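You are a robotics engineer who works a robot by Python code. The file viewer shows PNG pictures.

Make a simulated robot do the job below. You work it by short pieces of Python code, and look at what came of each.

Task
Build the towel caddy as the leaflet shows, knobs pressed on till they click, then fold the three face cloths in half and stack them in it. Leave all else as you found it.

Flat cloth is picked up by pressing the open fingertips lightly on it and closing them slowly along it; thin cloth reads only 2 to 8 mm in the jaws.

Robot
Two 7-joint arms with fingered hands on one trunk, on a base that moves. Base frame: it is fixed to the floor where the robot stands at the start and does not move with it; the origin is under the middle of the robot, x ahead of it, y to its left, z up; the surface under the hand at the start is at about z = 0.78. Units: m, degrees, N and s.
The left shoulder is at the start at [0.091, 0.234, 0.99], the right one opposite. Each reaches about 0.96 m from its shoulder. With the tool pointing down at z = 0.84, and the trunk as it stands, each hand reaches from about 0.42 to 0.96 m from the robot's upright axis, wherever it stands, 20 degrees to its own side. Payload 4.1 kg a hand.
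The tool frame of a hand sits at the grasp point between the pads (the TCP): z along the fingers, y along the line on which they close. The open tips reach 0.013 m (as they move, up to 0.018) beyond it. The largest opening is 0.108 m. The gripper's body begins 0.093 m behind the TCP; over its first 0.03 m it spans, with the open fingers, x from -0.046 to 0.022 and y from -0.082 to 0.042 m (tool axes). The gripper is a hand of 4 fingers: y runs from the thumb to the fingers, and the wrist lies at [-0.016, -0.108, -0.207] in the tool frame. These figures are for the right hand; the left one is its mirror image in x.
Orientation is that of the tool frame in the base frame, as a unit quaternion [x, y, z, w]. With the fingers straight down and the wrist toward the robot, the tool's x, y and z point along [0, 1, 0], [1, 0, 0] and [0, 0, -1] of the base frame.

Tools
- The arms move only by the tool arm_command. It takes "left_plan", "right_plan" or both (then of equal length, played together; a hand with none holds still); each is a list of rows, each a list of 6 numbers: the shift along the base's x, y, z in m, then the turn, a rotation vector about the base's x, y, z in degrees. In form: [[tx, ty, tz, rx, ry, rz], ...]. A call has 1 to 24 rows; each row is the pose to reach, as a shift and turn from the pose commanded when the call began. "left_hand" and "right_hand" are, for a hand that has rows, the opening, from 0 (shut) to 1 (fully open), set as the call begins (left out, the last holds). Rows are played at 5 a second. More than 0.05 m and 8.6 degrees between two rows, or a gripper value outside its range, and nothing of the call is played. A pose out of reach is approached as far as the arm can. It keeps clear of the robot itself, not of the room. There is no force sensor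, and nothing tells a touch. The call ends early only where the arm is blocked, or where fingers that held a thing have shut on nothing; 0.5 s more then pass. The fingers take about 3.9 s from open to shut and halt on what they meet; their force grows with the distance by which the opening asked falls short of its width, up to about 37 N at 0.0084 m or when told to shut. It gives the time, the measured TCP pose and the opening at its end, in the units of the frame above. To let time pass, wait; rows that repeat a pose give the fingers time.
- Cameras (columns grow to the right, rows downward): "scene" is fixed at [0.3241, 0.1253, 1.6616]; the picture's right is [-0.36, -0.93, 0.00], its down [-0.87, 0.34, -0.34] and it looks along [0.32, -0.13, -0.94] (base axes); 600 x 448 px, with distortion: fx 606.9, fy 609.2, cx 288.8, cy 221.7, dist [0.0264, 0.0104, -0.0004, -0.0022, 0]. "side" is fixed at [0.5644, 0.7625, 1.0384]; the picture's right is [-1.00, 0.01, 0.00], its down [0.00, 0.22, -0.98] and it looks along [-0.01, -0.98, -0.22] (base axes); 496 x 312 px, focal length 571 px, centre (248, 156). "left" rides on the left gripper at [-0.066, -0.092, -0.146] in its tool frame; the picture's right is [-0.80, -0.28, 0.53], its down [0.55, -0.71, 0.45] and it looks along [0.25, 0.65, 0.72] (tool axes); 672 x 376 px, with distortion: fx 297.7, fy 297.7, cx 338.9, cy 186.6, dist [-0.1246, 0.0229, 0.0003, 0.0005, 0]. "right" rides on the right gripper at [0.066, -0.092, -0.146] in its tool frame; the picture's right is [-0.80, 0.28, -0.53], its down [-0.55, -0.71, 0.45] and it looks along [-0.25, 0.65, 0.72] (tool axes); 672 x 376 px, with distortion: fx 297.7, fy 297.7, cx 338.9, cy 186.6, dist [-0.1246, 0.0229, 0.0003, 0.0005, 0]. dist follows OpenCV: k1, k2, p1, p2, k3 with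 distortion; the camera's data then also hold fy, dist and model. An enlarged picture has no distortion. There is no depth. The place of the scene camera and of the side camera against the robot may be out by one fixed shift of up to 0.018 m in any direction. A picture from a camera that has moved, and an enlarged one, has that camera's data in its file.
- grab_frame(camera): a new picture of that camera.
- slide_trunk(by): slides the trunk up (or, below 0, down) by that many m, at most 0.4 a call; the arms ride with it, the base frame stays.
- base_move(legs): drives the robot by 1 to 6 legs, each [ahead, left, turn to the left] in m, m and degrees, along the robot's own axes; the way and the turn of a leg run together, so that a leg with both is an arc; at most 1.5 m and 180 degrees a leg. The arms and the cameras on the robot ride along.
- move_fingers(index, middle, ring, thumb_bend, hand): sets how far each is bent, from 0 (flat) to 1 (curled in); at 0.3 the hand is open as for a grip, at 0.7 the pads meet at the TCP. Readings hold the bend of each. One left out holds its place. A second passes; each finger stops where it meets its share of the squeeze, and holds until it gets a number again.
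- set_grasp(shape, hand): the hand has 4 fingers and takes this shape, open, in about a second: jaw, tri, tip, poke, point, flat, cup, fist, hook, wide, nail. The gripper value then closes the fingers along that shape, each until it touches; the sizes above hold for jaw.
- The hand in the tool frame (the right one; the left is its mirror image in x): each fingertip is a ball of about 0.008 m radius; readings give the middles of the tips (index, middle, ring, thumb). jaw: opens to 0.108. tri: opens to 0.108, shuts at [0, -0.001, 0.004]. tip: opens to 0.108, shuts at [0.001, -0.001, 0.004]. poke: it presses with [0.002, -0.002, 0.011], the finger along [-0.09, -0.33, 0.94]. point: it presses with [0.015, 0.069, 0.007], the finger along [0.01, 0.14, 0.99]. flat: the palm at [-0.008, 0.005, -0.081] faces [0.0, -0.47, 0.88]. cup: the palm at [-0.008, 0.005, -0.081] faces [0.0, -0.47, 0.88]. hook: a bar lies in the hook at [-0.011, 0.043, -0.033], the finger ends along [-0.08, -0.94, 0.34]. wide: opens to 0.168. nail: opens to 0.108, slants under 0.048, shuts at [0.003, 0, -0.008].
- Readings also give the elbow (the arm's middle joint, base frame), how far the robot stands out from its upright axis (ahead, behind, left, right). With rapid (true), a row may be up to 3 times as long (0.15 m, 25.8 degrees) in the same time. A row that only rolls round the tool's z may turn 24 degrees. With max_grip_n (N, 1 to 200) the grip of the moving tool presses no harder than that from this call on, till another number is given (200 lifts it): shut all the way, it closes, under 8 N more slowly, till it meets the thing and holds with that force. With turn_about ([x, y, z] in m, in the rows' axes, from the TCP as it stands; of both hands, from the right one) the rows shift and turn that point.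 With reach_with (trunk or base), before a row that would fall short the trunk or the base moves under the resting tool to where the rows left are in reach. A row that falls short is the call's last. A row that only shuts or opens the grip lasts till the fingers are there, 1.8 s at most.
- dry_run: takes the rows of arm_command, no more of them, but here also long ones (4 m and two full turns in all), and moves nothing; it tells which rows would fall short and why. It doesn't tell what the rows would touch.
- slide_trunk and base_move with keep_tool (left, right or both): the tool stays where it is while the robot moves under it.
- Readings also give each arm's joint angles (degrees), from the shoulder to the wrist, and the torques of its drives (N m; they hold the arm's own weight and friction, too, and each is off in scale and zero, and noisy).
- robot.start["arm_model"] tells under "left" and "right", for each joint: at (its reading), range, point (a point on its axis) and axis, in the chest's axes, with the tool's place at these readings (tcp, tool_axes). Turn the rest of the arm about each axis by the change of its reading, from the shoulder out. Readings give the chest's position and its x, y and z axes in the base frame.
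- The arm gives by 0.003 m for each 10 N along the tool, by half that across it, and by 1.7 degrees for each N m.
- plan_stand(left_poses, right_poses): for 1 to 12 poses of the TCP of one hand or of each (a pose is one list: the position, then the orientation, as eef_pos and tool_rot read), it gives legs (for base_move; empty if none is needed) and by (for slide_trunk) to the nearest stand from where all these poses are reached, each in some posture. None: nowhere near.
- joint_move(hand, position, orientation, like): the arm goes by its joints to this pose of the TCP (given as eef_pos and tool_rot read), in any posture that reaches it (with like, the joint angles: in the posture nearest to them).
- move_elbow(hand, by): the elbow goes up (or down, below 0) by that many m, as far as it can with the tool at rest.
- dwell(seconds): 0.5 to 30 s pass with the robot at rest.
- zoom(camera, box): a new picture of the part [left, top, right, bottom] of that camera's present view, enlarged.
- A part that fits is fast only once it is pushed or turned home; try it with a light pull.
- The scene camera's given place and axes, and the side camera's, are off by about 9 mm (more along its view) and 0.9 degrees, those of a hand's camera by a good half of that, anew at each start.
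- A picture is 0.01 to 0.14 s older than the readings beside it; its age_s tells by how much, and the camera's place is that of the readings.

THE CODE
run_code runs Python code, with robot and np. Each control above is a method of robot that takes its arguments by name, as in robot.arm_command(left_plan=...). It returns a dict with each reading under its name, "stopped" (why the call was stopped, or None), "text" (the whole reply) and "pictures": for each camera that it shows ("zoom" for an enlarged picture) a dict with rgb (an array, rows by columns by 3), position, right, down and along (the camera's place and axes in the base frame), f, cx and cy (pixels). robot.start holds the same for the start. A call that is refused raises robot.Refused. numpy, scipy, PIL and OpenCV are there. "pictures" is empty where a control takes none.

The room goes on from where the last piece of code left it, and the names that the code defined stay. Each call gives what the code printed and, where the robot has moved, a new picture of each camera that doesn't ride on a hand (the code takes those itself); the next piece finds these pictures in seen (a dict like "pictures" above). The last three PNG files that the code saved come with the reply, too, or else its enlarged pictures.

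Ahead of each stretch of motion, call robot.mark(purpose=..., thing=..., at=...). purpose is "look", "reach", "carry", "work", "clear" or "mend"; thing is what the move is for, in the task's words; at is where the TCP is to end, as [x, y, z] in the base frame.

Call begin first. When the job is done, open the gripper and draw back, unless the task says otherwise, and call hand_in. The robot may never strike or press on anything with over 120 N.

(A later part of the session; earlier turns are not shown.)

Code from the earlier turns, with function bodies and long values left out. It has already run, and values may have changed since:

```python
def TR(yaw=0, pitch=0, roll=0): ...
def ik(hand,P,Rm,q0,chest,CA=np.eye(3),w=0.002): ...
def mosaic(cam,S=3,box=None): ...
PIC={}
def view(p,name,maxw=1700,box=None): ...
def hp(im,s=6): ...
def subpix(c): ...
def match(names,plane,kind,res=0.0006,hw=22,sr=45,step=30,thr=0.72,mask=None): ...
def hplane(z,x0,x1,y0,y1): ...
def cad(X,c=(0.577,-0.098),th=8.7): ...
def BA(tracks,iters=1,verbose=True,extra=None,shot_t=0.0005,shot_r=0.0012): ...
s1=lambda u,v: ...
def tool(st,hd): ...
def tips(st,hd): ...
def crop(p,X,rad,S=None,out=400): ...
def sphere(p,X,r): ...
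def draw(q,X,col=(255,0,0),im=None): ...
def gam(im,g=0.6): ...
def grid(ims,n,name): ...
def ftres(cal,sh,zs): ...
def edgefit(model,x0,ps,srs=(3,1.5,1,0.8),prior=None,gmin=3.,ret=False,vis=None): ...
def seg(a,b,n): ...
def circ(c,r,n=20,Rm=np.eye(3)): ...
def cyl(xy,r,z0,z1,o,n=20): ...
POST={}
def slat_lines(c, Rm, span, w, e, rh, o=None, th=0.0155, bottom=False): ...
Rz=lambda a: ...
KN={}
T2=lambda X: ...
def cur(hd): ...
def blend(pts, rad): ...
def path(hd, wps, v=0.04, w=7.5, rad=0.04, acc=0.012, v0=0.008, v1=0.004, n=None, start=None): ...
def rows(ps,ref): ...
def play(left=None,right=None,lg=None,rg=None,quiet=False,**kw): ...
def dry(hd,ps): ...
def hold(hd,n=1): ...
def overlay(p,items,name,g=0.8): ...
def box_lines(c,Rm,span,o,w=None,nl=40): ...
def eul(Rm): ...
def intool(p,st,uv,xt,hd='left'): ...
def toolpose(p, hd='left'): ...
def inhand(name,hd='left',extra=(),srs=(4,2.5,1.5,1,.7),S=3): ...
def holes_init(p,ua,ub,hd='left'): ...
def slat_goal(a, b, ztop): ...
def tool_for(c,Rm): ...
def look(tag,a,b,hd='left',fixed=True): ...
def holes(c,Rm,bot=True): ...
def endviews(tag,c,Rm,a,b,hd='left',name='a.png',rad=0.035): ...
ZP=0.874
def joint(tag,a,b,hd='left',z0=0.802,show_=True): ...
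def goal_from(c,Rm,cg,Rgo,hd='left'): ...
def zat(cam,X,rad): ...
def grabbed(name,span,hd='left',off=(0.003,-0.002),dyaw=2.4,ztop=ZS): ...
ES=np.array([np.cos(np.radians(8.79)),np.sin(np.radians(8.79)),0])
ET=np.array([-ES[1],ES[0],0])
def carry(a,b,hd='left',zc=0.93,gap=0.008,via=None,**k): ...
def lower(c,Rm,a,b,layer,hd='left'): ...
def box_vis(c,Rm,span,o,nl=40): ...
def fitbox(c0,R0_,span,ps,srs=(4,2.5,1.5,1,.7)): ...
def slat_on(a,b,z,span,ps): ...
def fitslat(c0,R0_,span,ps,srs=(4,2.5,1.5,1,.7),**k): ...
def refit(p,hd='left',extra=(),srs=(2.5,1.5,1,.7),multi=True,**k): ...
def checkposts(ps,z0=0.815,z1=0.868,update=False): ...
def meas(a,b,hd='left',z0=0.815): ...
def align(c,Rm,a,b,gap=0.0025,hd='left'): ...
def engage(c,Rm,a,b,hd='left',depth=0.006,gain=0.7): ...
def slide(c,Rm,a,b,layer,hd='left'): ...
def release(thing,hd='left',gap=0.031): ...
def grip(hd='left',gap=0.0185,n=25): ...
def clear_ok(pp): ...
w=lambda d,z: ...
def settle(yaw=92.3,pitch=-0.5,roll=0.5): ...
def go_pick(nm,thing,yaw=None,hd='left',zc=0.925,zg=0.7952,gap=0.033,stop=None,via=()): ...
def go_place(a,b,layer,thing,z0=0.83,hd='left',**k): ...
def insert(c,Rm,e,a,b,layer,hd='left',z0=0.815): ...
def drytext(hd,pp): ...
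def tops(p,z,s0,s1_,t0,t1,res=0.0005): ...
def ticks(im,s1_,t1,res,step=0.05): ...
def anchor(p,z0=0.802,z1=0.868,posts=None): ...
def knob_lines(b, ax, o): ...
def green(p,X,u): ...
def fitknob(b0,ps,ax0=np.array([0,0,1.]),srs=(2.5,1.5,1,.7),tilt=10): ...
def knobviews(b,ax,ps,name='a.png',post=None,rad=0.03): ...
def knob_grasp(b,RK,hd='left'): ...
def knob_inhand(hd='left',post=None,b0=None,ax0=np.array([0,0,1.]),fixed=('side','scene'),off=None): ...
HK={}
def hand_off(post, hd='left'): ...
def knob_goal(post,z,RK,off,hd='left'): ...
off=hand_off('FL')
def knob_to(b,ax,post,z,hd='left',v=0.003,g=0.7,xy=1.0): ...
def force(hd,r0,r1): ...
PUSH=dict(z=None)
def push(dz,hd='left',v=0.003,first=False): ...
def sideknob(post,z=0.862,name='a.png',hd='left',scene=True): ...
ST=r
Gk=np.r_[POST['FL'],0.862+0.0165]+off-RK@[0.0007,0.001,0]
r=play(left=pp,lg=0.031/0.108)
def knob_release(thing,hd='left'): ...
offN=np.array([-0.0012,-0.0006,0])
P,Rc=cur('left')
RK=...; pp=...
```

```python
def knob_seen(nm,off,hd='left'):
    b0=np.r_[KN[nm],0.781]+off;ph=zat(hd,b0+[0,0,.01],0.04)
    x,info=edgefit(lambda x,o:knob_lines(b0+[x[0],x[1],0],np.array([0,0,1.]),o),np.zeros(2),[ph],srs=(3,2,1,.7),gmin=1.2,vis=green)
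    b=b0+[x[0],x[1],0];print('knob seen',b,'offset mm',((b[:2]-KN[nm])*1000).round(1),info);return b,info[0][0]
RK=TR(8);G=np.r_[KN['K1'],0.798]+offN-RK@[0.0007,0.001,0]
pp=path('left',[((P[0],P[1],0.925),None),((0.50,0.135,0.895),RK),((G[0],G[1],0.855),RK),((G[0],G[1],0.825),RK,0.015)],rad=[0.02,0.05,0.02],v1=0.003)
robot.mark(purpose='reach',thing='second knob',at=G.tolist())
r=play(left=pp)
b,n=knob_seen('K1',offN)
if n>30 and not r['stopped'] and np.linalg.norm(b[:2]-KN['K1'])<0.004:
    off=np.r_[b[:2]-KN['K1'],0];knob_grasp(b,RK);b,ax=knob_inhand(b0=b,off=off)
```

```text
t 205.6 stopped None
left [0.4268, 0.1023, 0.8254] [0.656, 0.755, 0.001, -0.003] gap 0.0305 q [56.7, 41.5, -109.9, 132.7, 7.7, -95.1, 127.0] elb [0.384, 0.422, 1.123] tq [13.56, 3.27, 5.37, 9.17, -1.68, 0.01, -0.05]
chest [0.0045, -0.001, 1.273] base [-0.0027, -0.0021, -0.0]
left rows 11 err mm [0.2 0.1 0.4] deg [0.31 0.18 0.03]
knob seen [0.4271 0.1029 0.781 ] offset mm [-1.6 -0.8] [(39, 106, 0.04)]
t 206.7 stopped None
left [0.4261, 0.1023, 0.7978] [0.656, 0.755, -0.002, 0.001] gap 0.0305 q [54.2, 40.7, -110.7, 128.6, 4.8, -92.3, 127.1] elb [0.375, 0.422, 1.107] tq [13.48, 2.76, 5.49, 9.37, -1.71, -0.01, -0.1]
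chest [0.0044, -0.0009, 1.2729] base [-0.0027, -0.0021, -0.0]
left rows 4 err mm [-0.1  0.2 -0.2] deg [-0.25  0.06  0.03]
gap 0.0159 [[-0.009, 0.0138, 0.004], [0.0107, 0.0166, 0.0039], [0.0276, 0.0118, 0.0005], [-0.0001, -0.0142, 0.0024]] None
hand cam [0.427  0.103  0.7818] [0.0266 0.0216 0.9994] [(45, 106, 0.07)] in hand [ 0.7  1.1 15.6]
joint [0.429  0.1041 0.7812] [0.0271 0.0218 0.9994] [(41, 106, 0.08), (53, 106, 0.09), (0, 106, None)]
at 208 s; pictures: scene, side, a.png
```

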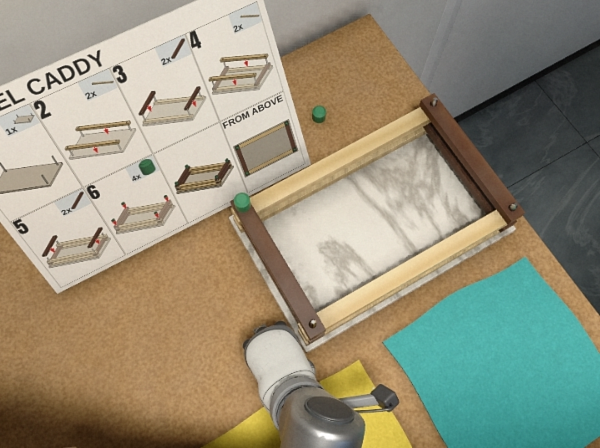

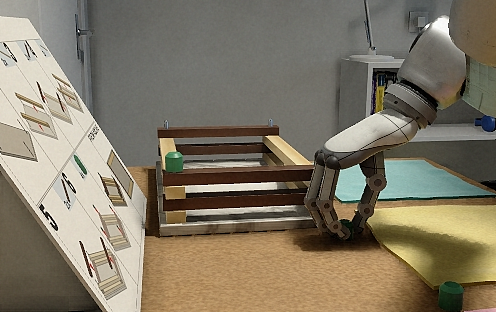

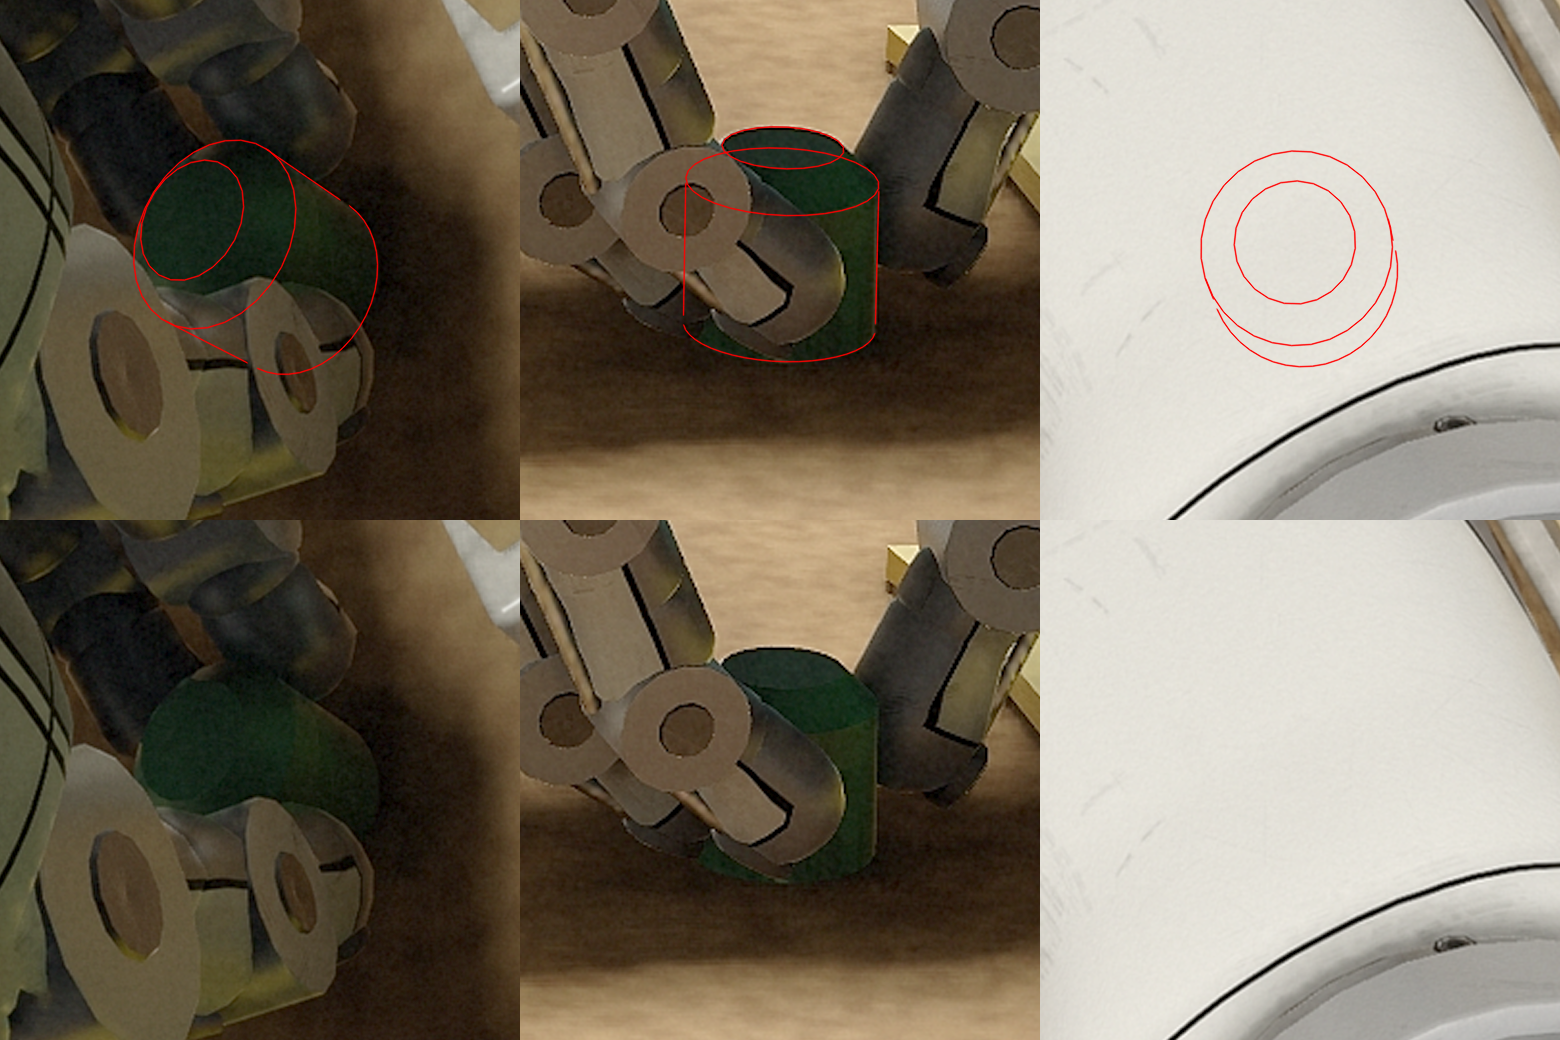

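```python
RK=TR(3);Pg,Rg=knob_goal('NL',ZP+0.005,RK,np.array([-0.0014,-0.0007,0]));P,Rc=cur('left')
pp=path('left',[((P[0],P[1],0.908),None),((Pg[0],Pg[1],0.906),Rg),(Pg,Rg,0.012)],rad=[0.022,0.01],acc=0.009,v0=0.004,v1=0.002)
t=drytext('left',pp);print(t,[(round(p_@ET,3),round(p_[2],3)) for p_,_ in pp])
if t.startswith('every'):
    robot.mark(purpose='carry',thing='second knob',at=[Pg[0],Pg[1],0.876])
    r=play(left=pp);print(r['left_fingertips'])
    off=hand_off('NL');b,ax=knob_inhand(post='NL',off=off)
```

```text
every row is in reach
left fingertips at the last pose, as now bent (base frame): [[0.465, 0.043, 0.891], [0.467, 0.062, 0.891], [0.461, 0.079, 0.894], [0.436, 0.051, 0.892]] [(np.float64(0.036), np.float64(0.805)), (np.float64(0.036), np.float64(0.82)), (np.float64(0.036), np.float64(0.842)), (np.float64(0.036), np.float64(0.872)), (np.float64(0.03), np.float64(0.903)), (np.float64(0.007), np.float64(0.907)), (np.float64(-0.01), np.float64(0.906)), (np.float64(-0.017), np.float64(0.9)), (np.float64(-0.018), np.float64(0.895))]
t 210.3 stopped None
left [0.45, 0.051, 0.895] [0.688, 0.725, 0.011, 0.003] gap 0.0157 q [64.3, 37.5, -103.1, 136.3, 17.4, -99.2, 122.4] elb [0.42, 0.384, 1.157] tq [14.85, 2.64, 6.55, 8.26, -1.76, 0.07, -0.03]
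chest [0.0046, -0.0012, 1.2733] base [-0.0027, -0.0021, -0.0]
left rows 9 err mm [-0.4 -0.5  0.4] deg [ 0.1  -0.03  0.  ]
[[-0.009, 0.0138, 0.004], [0.009, 0.0173, 0.0042], [0.0264, 0.0114, 0.0009], [0.0005, -0.0144, 0.0028]]
offset [-1.25 -0.73 -0.02] [(88, 146, 0.08)]
hand cam [0.4508 0.0519 0.8792] [-0.0213  0.0119  0.9997] [(49, 106, 0.06)] in hand [ 0.6  0.6 15.7]
joint [0.4529 0.053  0.8783] [-0.0256  0.0165  0.9995] [(51, 106, 0.12), (61, 106, 0.09), (0, 106, None)]
knob-post mm [-0.3 -0.1  4.3] tilt deg [-1.5  0.9]
at 210 s; pictures: scene, side, a.png
```

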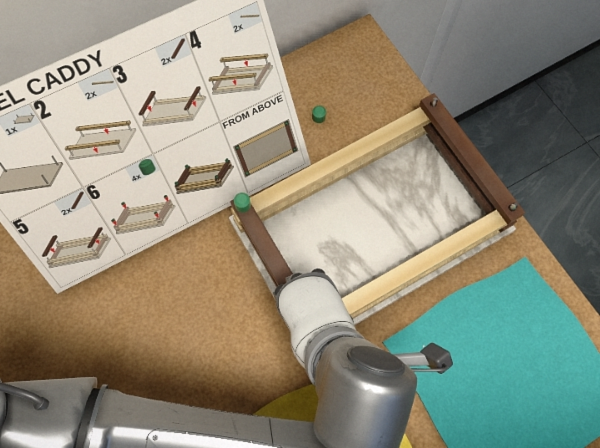

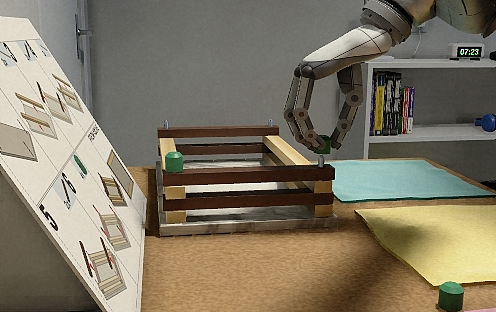

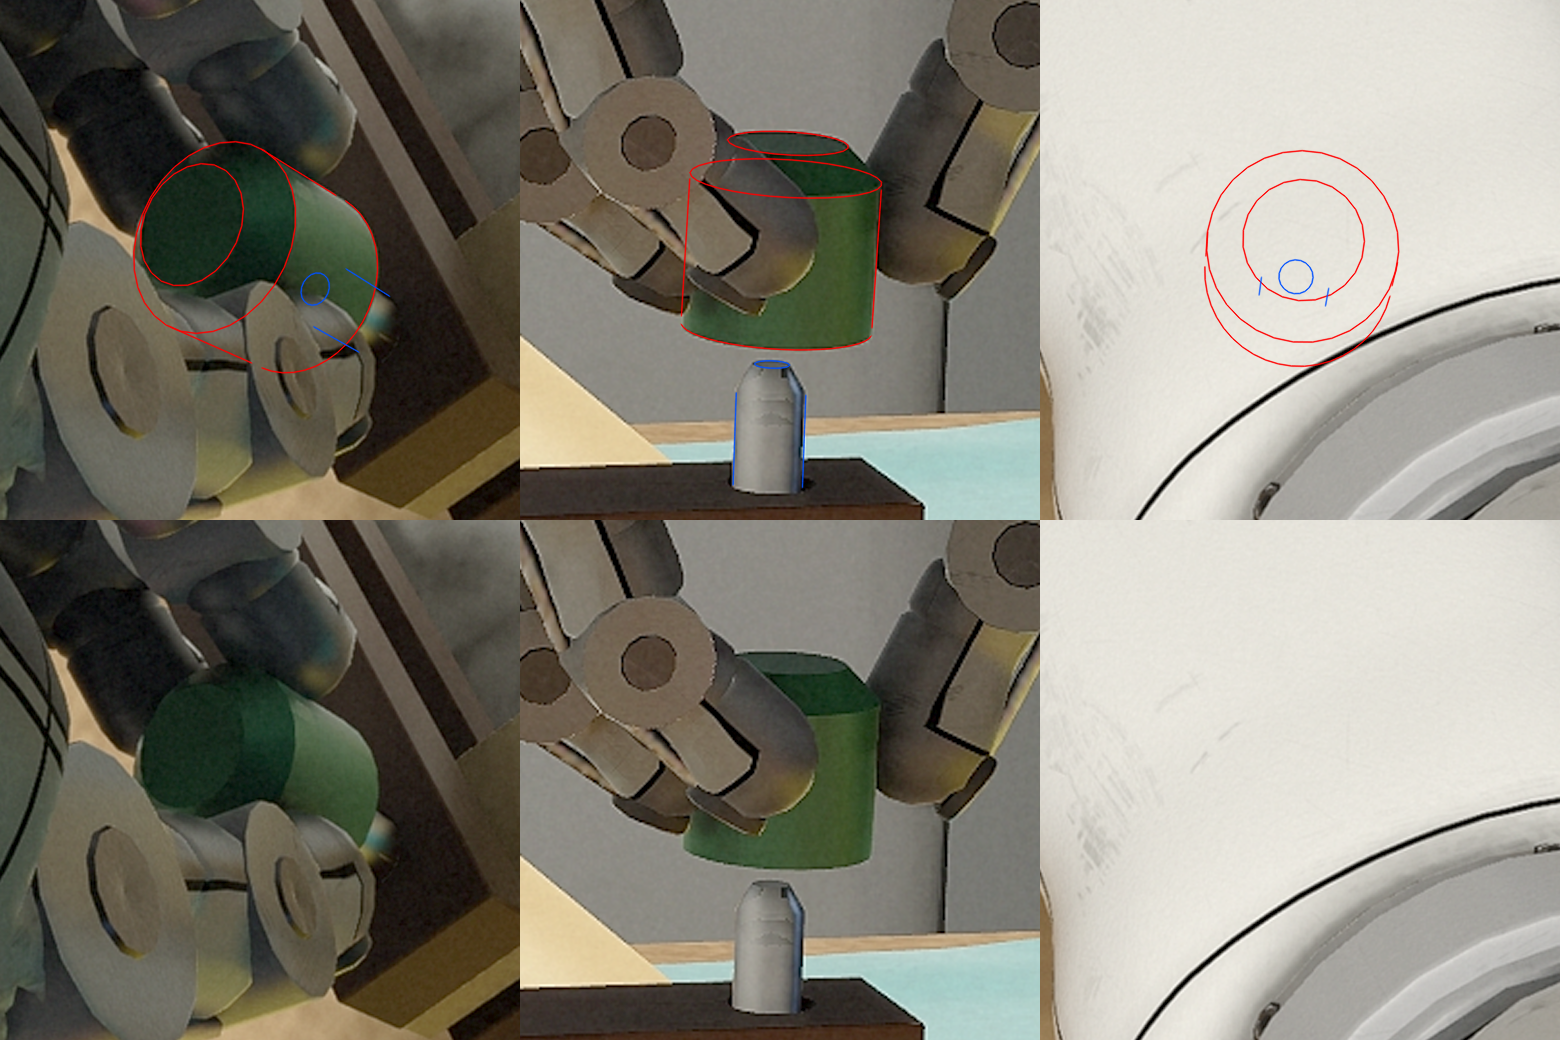

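```python
def knob_press(b,ax,post,thing,off,hd='left'):
    P,_=cur(hd);robot.mark(purpose='work',thing=thing+', pressed on till it clicks',at=[P[0],P[1],0.876])
    knob_to(b,ax,post,ZP-0.008,hd,v=0.004)
    b,ax=knob_inhand(hd,post=post,off=off)
    if b[2]>ZP-0.006 or np.linalg.norm(b[:2]-POST[post])>0.0015: print('NOT ON');return b,ax
    play(**{hd:hold(hd,1),hd[0]+'g':0},max_grip_n=200,quiet=True)
    push(-(b[2]-0.862)-0.011,hd,first=True,v=0.005)
    return sideknob(post,hd=hd),ax
b,ax=knob_press(b,ax,'NL','second knob',off)
```

```text
t 211.8 stopped None
left [0.4509, 0.051, 0.883] [0.688, 0.725, 0.009, -0.008] gap 0.0168 q [64.5, 36.9, -103.9, 134.7, 18.3, -97.8, 122.4] elb [0.421, 0.381, 1.156] tq [14.94, 2.22, 6.57, 7.63, -1.63, -0.04, -0.06]
chest [0.0046, -0.0013, 1.2729] base [-0.0027, -0.0021, -0.0]
left rows 5 err mm [0.3 0.1 0.3] deg [0.04 0.05 0.01]
hand cam [0.451  0.0516 0.8684] [-0.0141  0.0118  0.9998] [(46, 106, 0.07)] in hand [ 0.2  0.1 14.5]
joint [0.4517 0.0519 0.8695] [-0.0215  0.0122  0.9997] [(47, 106, 0.1), (20, 106, 0.19), (0, 106, None)]
knob-post mm [-1.5 -1.2 -4.5] tilt deg [-1.2  0.7]
NOT ON
at 212 s; pictures: scene, side, a.png
```

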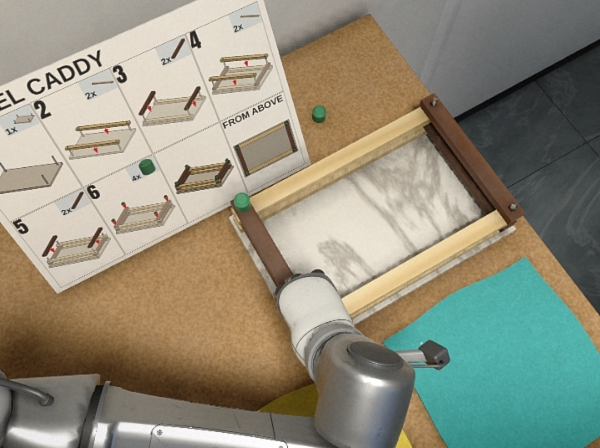

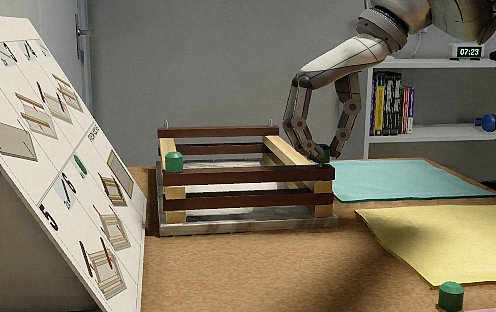

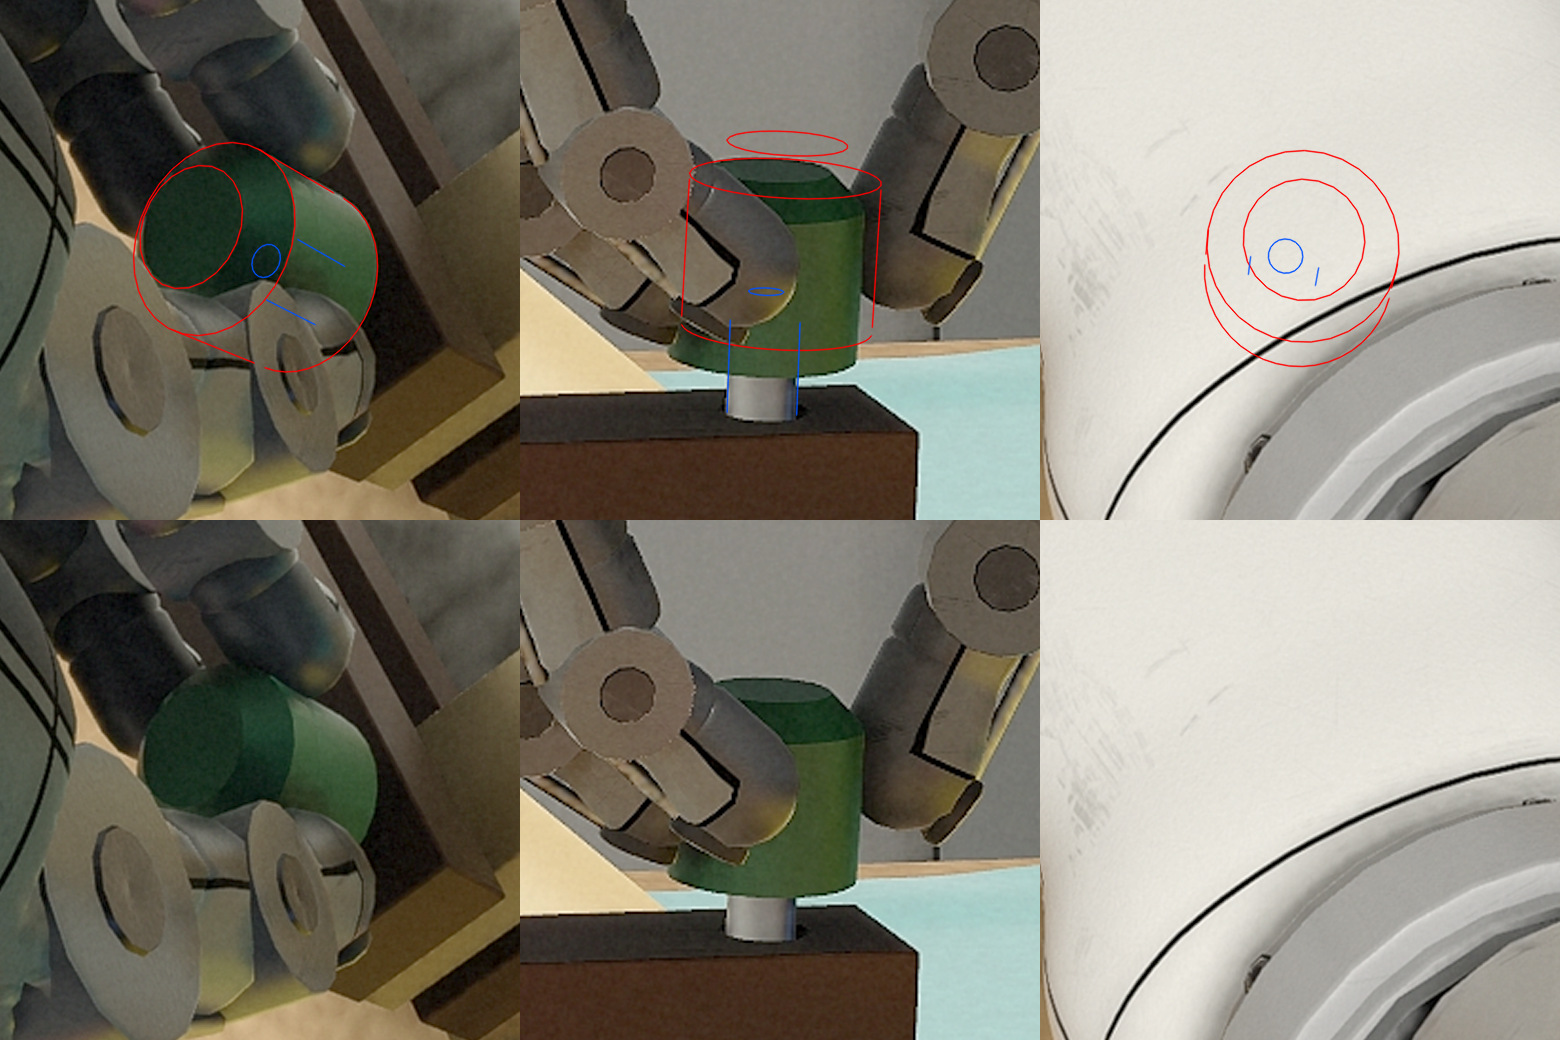

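```python
def knob_home(post,hd='left',over=0.011):
    b=sideknob(post,z=0.8662,hd=hd)
    if b[2]>ZP-0.0055 or abs(b[0]-POST[post][0])>0.0015: print('NOT ON');return b
    play(**{hd:hold(hd,1),hd[0]+'g':0},max_grip_n=200,quiet=True)
    push(-(b[2]-0.862)-over,hd,first=True,v=0.005)
    return sideknob(post,hd=hd)
b=knob_home('NL')
```

```text
NL underside z 0.8665 over slat mm 6.4 tilt -0.6 [(58, 106, 0.09)]
stopped None cmd z 0.8669 z 0.875 give mm 8.1 F [-9.1  3.9 21.1] gap 0.0124 [[-0.0083, 0.0105, 0.0027], [0.0103, 0.0158, 0.0029], [0.0257, 0.0099, 0.0007], [0.0002, -0.0124, 0.002]]
NL underside z 0.8617 over slat mm 1.7 tilt 1.4 [(56, 106, 0.09)]
at 214 s; pictures: scene, side, a.png
```

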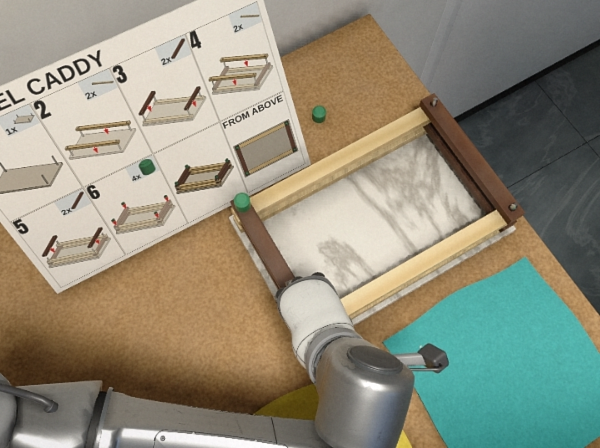

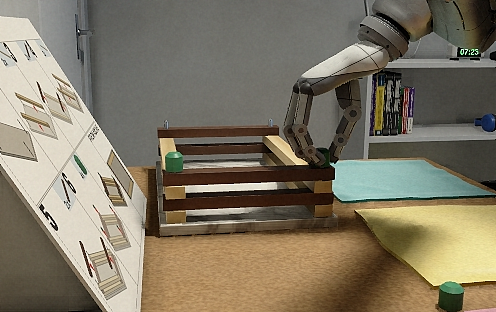

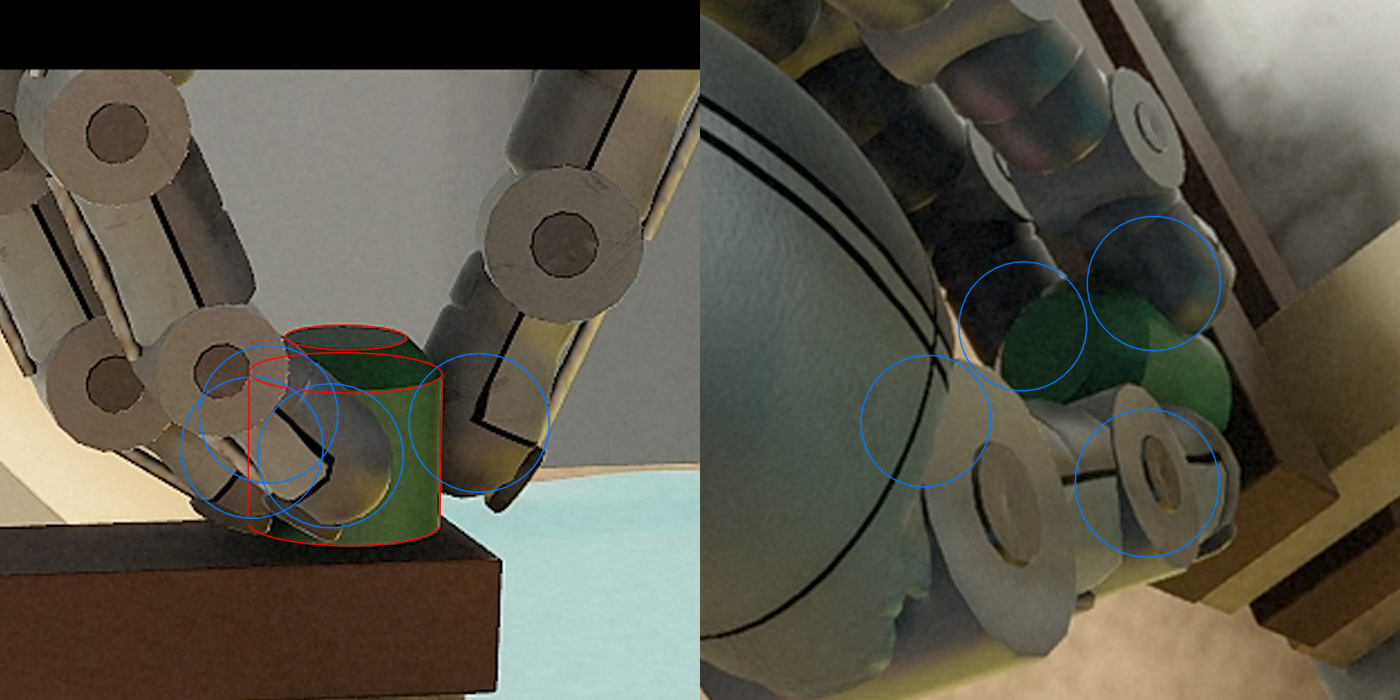

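```python
def knob_pull(post,hd='left'):
    push(cur(hd)[0][2]-PUSH['z']+0.0042,hd,v=0.005);return sideknob(post,hd=hd)
b=knob_pull('NL')
```

```text
stopped None cmd z 0.8792 z 0.877 give mm -2.2 F [-4.4 -2.8 -4. ] gap 0.0116 [[-0.0093, 0.0122, 0.0038], [0.0097, 0.0162, 0.0048], [0.0257, 0.0099, 0.0007], [0.0002, -0.0124, 0.002]]
NL underside z 0.8617 over slat mm 1.6 tilt 0.6 [(50, 106, 0.1)]
at 215 s; pictures: scene, side, a.png
```

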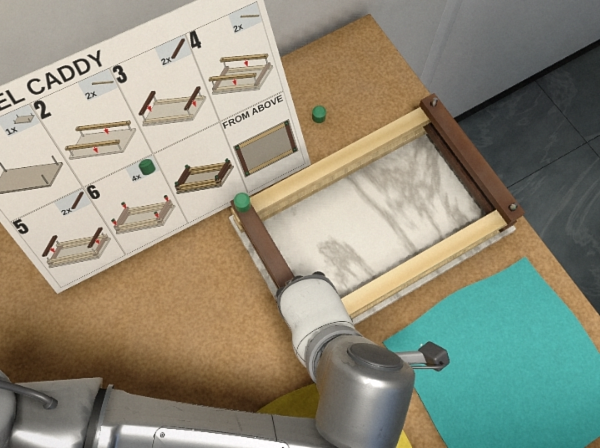

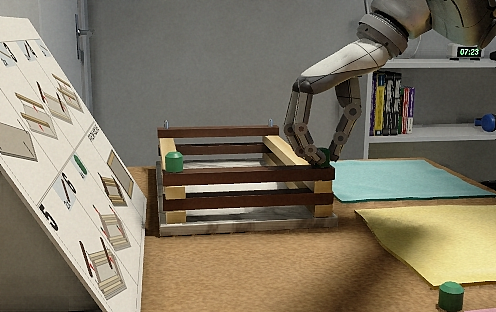

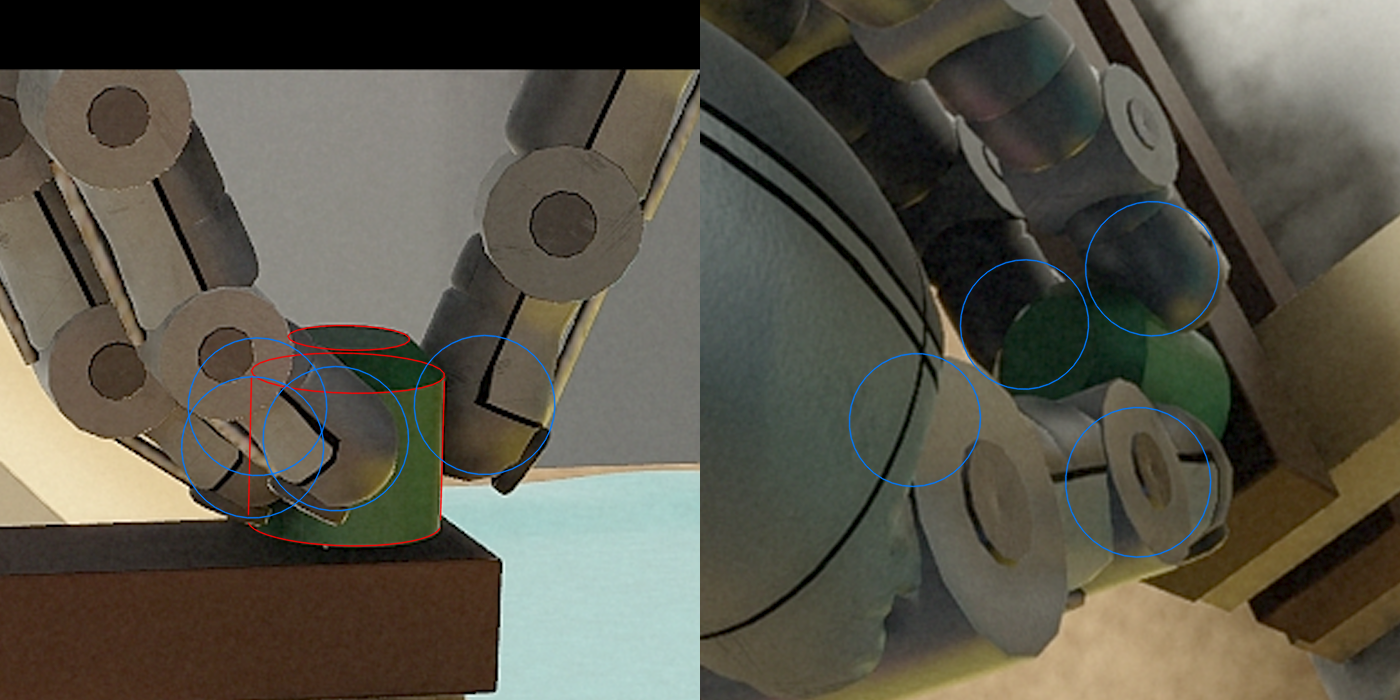

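```python
knob_release('second knob')
P,Rc=cur('left');offN=np.array([-0.0016,-0.0005,0])
for yw in(0,-15,-30):
    RK=TR(yw);G=np.r_[KN['K4'],0.798]+offN-RK@[0.0007,0.001,0]
    pp=path('left',[((P[0],P[1],0.912),None),((0.45,0.14,0.895),RK),((G[0]+0.01,G[1]-0.005,0.835),RK),((G[0],G[1],0.822),RK,0.015)],rad=[0.015,0.06,0.02],v1=0.003)
    Pg=np.r_[POST['NR'],ZP+0.004+0.0165];RN=TR(-20)
    p2=path('left',[((G[0],G[1],0.83),None),((0.47,0.17,0.91),RK),((0.53,0.03,0.92),RN),((Pg[0],Pg[1],0.915),RN),(Pg,RN,0.012)],start=(G,RK),rad=[0.02,0.06,0.06,0.015])
    print(yw,drytext('left',pp+[(G,RK)]+p2)[:300])
    q=np.array(ST['left_joint angles']);ch=np.array(ST['chest position'])
    print([ik('left',p_,r_,q,ch)[0].round(0).tolist() for p_,r_ in (pp[-1],p2[-1])])
```

```text
gap 0.0312 [0.4509, 0.0517, 0.8776]
0 every row is in reach
left fingertips at the last pose, as now bent (base frame): [[0.52, -0.279, 0.889], [0.528, -0.262, 0.89], [0.534, -0.246, 0.893], [0.479, -0.252, 0.891]]
[[0.0, 68.0, -63.0, 138.0, -12.0, -67.0, 85.0], [76.0, 0.0, -94.0, 91.0, 33.0, -77.0, 99.0]]
-15 every row is in reach
left fingertips at the last pose, as now bent (base frame): [[0.52, -0.279, 0.889], [0.528, -0.262, 0.89], [0.534, -0.246, 0.893], [0.479, -0.252, 0.891]]
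[[13.0, 78.0, -78.0, 136.0, -15.0, -51.0, 86.0], [76.0, 0.0, -94.0, 91.0, 33.0, -77.0, 99.0]]
-30 every row is in reach
left fingertips at the last pose, as now bent (base frame): [[0.52, -0.279, 0.889], [0.528, -0.262, 0.89], [0.534, -0.246, 0.893], [0.479, -0.252, 0.891]]
[[21.0, 82.0, -86.0, 133.0, -16.0, -37.0, 81.0], [76.0, 0.0, -94.0, 91.0, 33.0, -77.0, 99.0]]
at 216 s; pictures: scene, side
```

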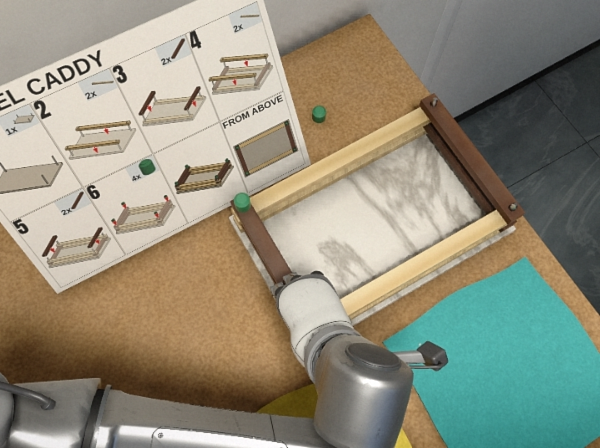

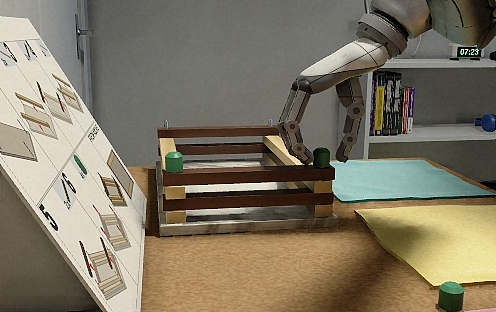

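```python
RK=TR(-8);G=np.r_[KN['K4'],0.798]+offN-RK@[0.0007,0.001,0]
pp=path('left',[((P[0],P[1],0.912),None),((0.45,0.14,0.895),RK),((G[0]+0.008,G[1]-0.004,0.84),RK),((G[0],G[1],0.823),RK,0.015)],rad=[0.012,0.06,0.02],v1=0.003)
print([(round(p_@ET,3),round(p_[2],3)) for p_,_ in pp])
robot.mark(purpose='reach',thing='third knob',at=G.tolist())
r=play(left=pp)
PIC['leftK']=mosaic('left',3)
b,n=knob_seen('K4',offN)
if n>30 and not r['stopped'] and np.linalg.norm(b[:2]-KN['K4'])<0.005:
    off=np.r_[b[:2]-KN['K4'],0];knob_grasp(b,RK);b,ax=knob_inhand(b0=b,off=off,fixed=('side',))
view(PIC['leftK'],'b.png')
```

```text
[(np.float64(-0.018), np.float64(0.891)), (np.float64(-0.009), np.float64(0.91)), (np.float64(0.027), np.float64(0.903)), (np.float64(0.065), np.float64(0.894)), (np.float64(0.102), np.float64(0.883)), (np.float64(0.137), np.float64(0.87)), (np.float64(0.171), np.float64(0.858)), (np.float64(0.197), np.float64(0.848)), (np.float64(0.213), np.float64(0.841)), (np.float64(0.222), np.float64(0.831)), (np.float64(0.225), np.float64(0.823))]
t 219.6 stopped None
left [0.3594, 0.2824, 0.8227] [0.754, 0.657, -0.001, 0.002] gap 0.0309 q [44.7, 77.7, -116.6, 136.1, -24.3, -59.9, 114.3] elb [0.225, 0.59, 1.219] tq [9.02, 6.94, 4.02, 9.79, -1.22, 0.04, -0.15]
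chest [0.0036, 0.0002, 1.2726] base [-0.0027, -0.0021, -0.0]
left rows 11 err mm [-0.  -0.4 -0.3] deg [-0.25 -0.06  0.13]
knob seen [0.3598 0.2831 0.781 ] offset mm [-2.3 -0.8] [(58, 106, 0.03)]
t 220.5 stopped None
left [0.3591, 0.2822, 0.7979] [0.755, 0.656, 0.001, 0.0] gap 0.0309 q [43.4, 74.8, -117.1, 132.2, -25.9, -60.1, 116.2] elb [0.232, 0.584, 1.202] tq [8.67, 7.45, 4.27, 9.67, -1.37, -0.04, -0.07]
chest [0.0039, 0.0001, 1.2729] base [-0.0027, -0.0021, -0.0]
left rows 3 err mm [ 0.4 -0.3 -0.1] deg [ 0.08 -0.09 -0.03]
gap 0.0174 [[-0.0085, 0.0143, 0.0039], [0.0093, 0.0174, 0.0043], [0.0267, 0.011, 0.0012], [0.0, -0.0143, 0.002]] None
hand cam [0.3598 0.2832 0.782 ] [0.0369 0.0107 0.9993] [(43, 106, 0.09)] in hand [ 0.9  0.9 16.3]
joint [0.3619 0.2842 0.7822] [ 0.0565 -0.0028  0.9984] [(45, 106, 0.08), (40, 106, 0.07)]
at 222 s; pictures: scene, side, a.png, b.png
```

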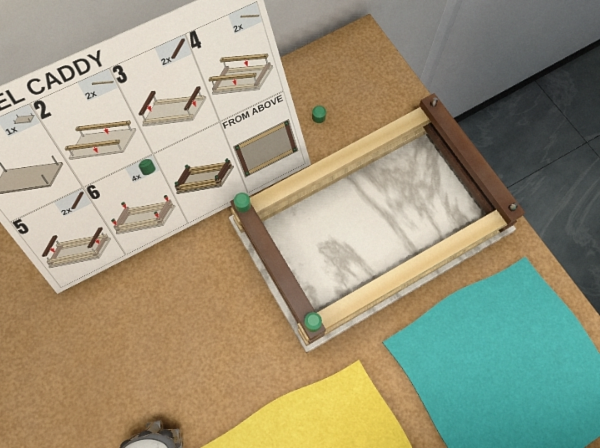

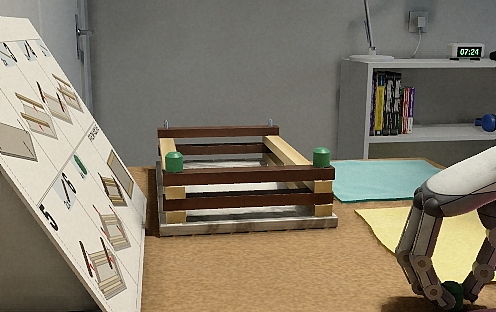

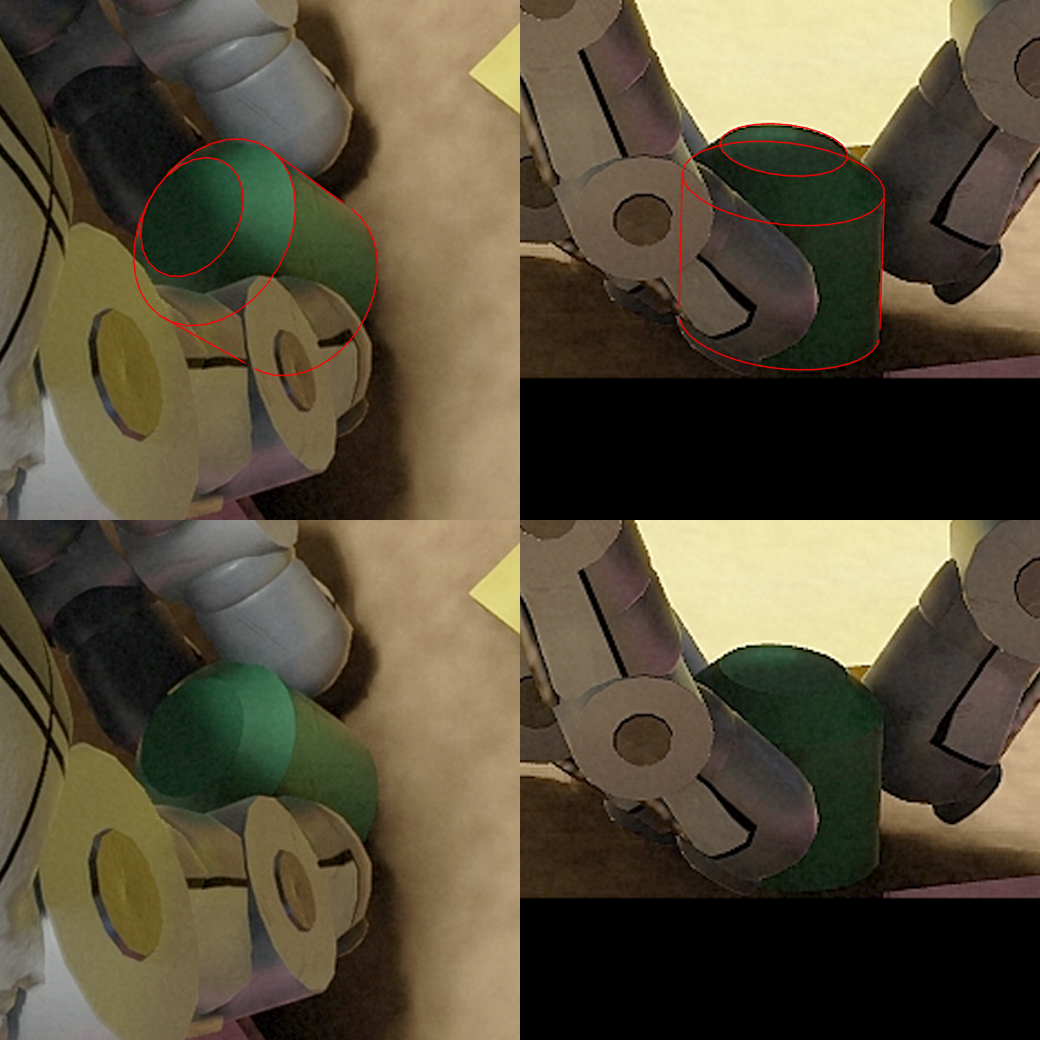

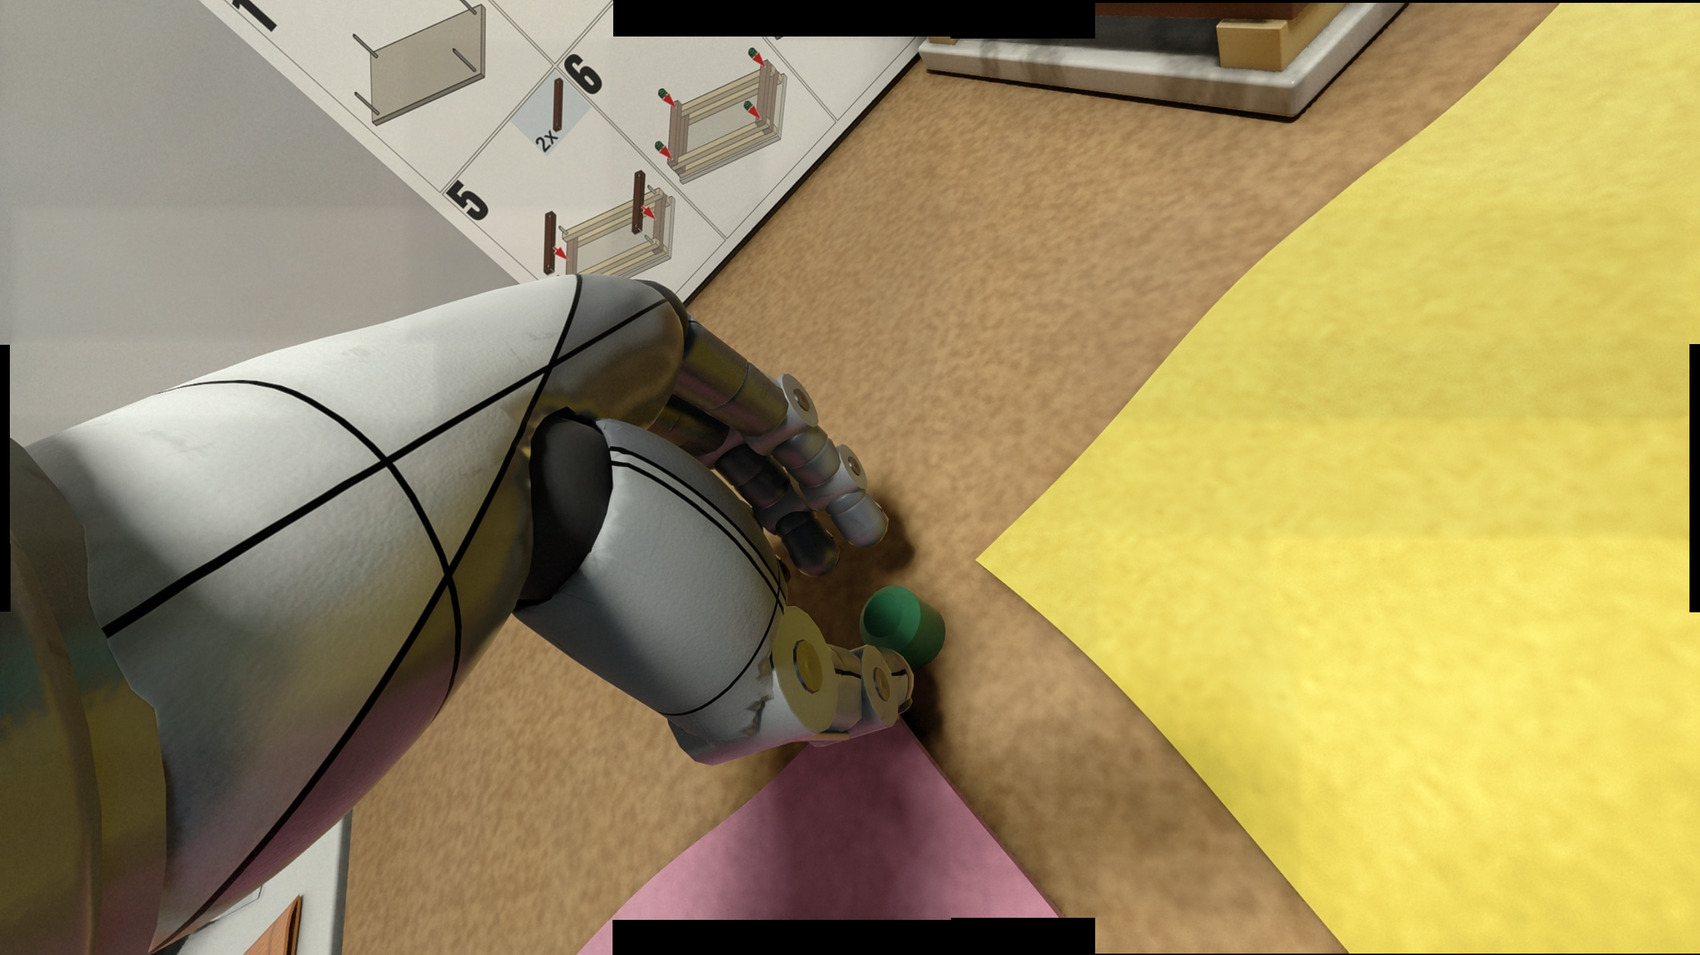

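```python
HK['ax']=np.array([0.01,0.005,-1]);HK['ax']/=np.linalg.norm(HK['ax'])
RN=TR(-18);Pg,Rg=knob_goal('NR',ZP+0.005,RN,np.array([-0.001,-0.0005,0]));P,Rc=cur('left')
pp=path('left',[((P[0],P[1],0.83),None),((0.47,0.17,0.915),RK),((0.53,0.03,0.925),Rg),((Pg[0],Pg[1],0.915),Rg),(Pg,Rg,0.012)],rad=[0.02,0.06,0.06,0.015],acc=0.009,v0=0.004,v1=0.002)
t=drytext('left',pp);print(t,[(round(p_@ES,3),round(p_@ET,3),round(p_[2],3)) for p_,_ in pp])
if t.startswith('every'):
    robot.mark(purpose='carry',thing='third knob',at=[Pg[0],Pg[1],0.876])
    r=play(left=pp);print(r['left_fingertips'])
    off=hand_off('NR');b,ax=knob_inhand(post='NR',off=off)
```

```text
every row is in reach
left fingertips at the last pose, as now bent (base frame): [[0.51, -0.276, 0.891], [0.519, -0.259, 0.891], [0.518, -0.241, 0.894], [0.486, -0.259, 0.893]] [(np.float64(0.398), np.float64(0.224), np.float64(0.807)), (np.float64(0.399), np.float64(0.222), np.float64(0.823)), (np.float64(0.409), np.float64(0.209), np.float64(0.84)), (np.float64(0.426), np.float64(0.185), np.float64(0.856)), (np.float64(0.446), np.float64(0.157), np.float64(0.875)), (np.float64(0.466), np.float64(0.129), np.float64(0.893)), (np.float64(0.484), np.float64(0.098), np.float64(0.907)), (np.float64(0.498), np.float64(0.063), np.float64(0.916)), (np.float64(0.509), np.float64(0.026), np.float64(0.92)), (np.float64(0.517), np.float64(-0.012), np.float64(0.922)), (np.float64(0.521), np.float64(-0.051), np.float64(0.923)), (np.float64(0.518), np.float64(-0.089), np.float64(0.923)), (np.float64(0.509), np.float64(-0.127), np.float64(0.922)), (np.float64(0.499), np.float64(-0.164), np.float64(0.921)), (np.float64(0.489), np.float64(-0.202), np.float64(0.92)), (np.float64(0.479), np.float64(-0.239), np.float64(0.918)), (np.float64(0.47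), np.float64(-0.275), np.float64(0.917)), (np.float64(0.463), np.float64(-0.302), np.float64(0.916)), (np.float64(0.458), np.float64(-0.321), np.float64(0.916)), (np.float64(0.455), np.float64(-0.333), np.float64(0.912)), (np.float64(0.454), np.float64(-0.337), np.float64(0.901)), (np.float64(0.454), np.float64(-0.337), np.float64(0.895))]
t 227.5 stopped None
left [0.4995, -0.2636, 0.8944] [0.808, 0.589, 0.003, -0.001] gap 0.0138 q [81.1, -0.3, -98.0, 92.4, 36.4, -76.4, 106.1] elb [0.442, 0.113, 1.191] tq [16.74, 1.47, 8.14, 3.32, -1.7, 0.15, -0.05]
chest [0.0049, -0.003, 1.2726] base [-0.0027, -0.0021, -0.0]
left rows 22 err mm [-0.2  0.1 -0.8] deg [-0.03  0.1   0.18]
[[-0.0084, 0.0128, 0.005], [0.0097, 0.0157, 0.0041], [0.0274, 0.0101, 0.001], [-0.0002, -0.0161, 0.003]]
offset [-0.37  0.16  0.  ] [(50, 146, 0.26)]
hand cam [ 0.4994 -0.2617  0.8772] [ 0.0167 -0.0368  0.9992] [(62, 106, 0.04)] in hand [ 1.8 -0.7 17.1]
joint [ 0.5015 -0.2615  0.8756] [ 0.0033 -0.0325  0.9995] [(57, 106, 0.12), (55, 106, 0.33), (45, 106, 0.16)]
knob-post mm [-0.4  1.   1.6] tilt deg [ 0.2 -1.9]
at 227 s; pictures: scene, side, a.png
```

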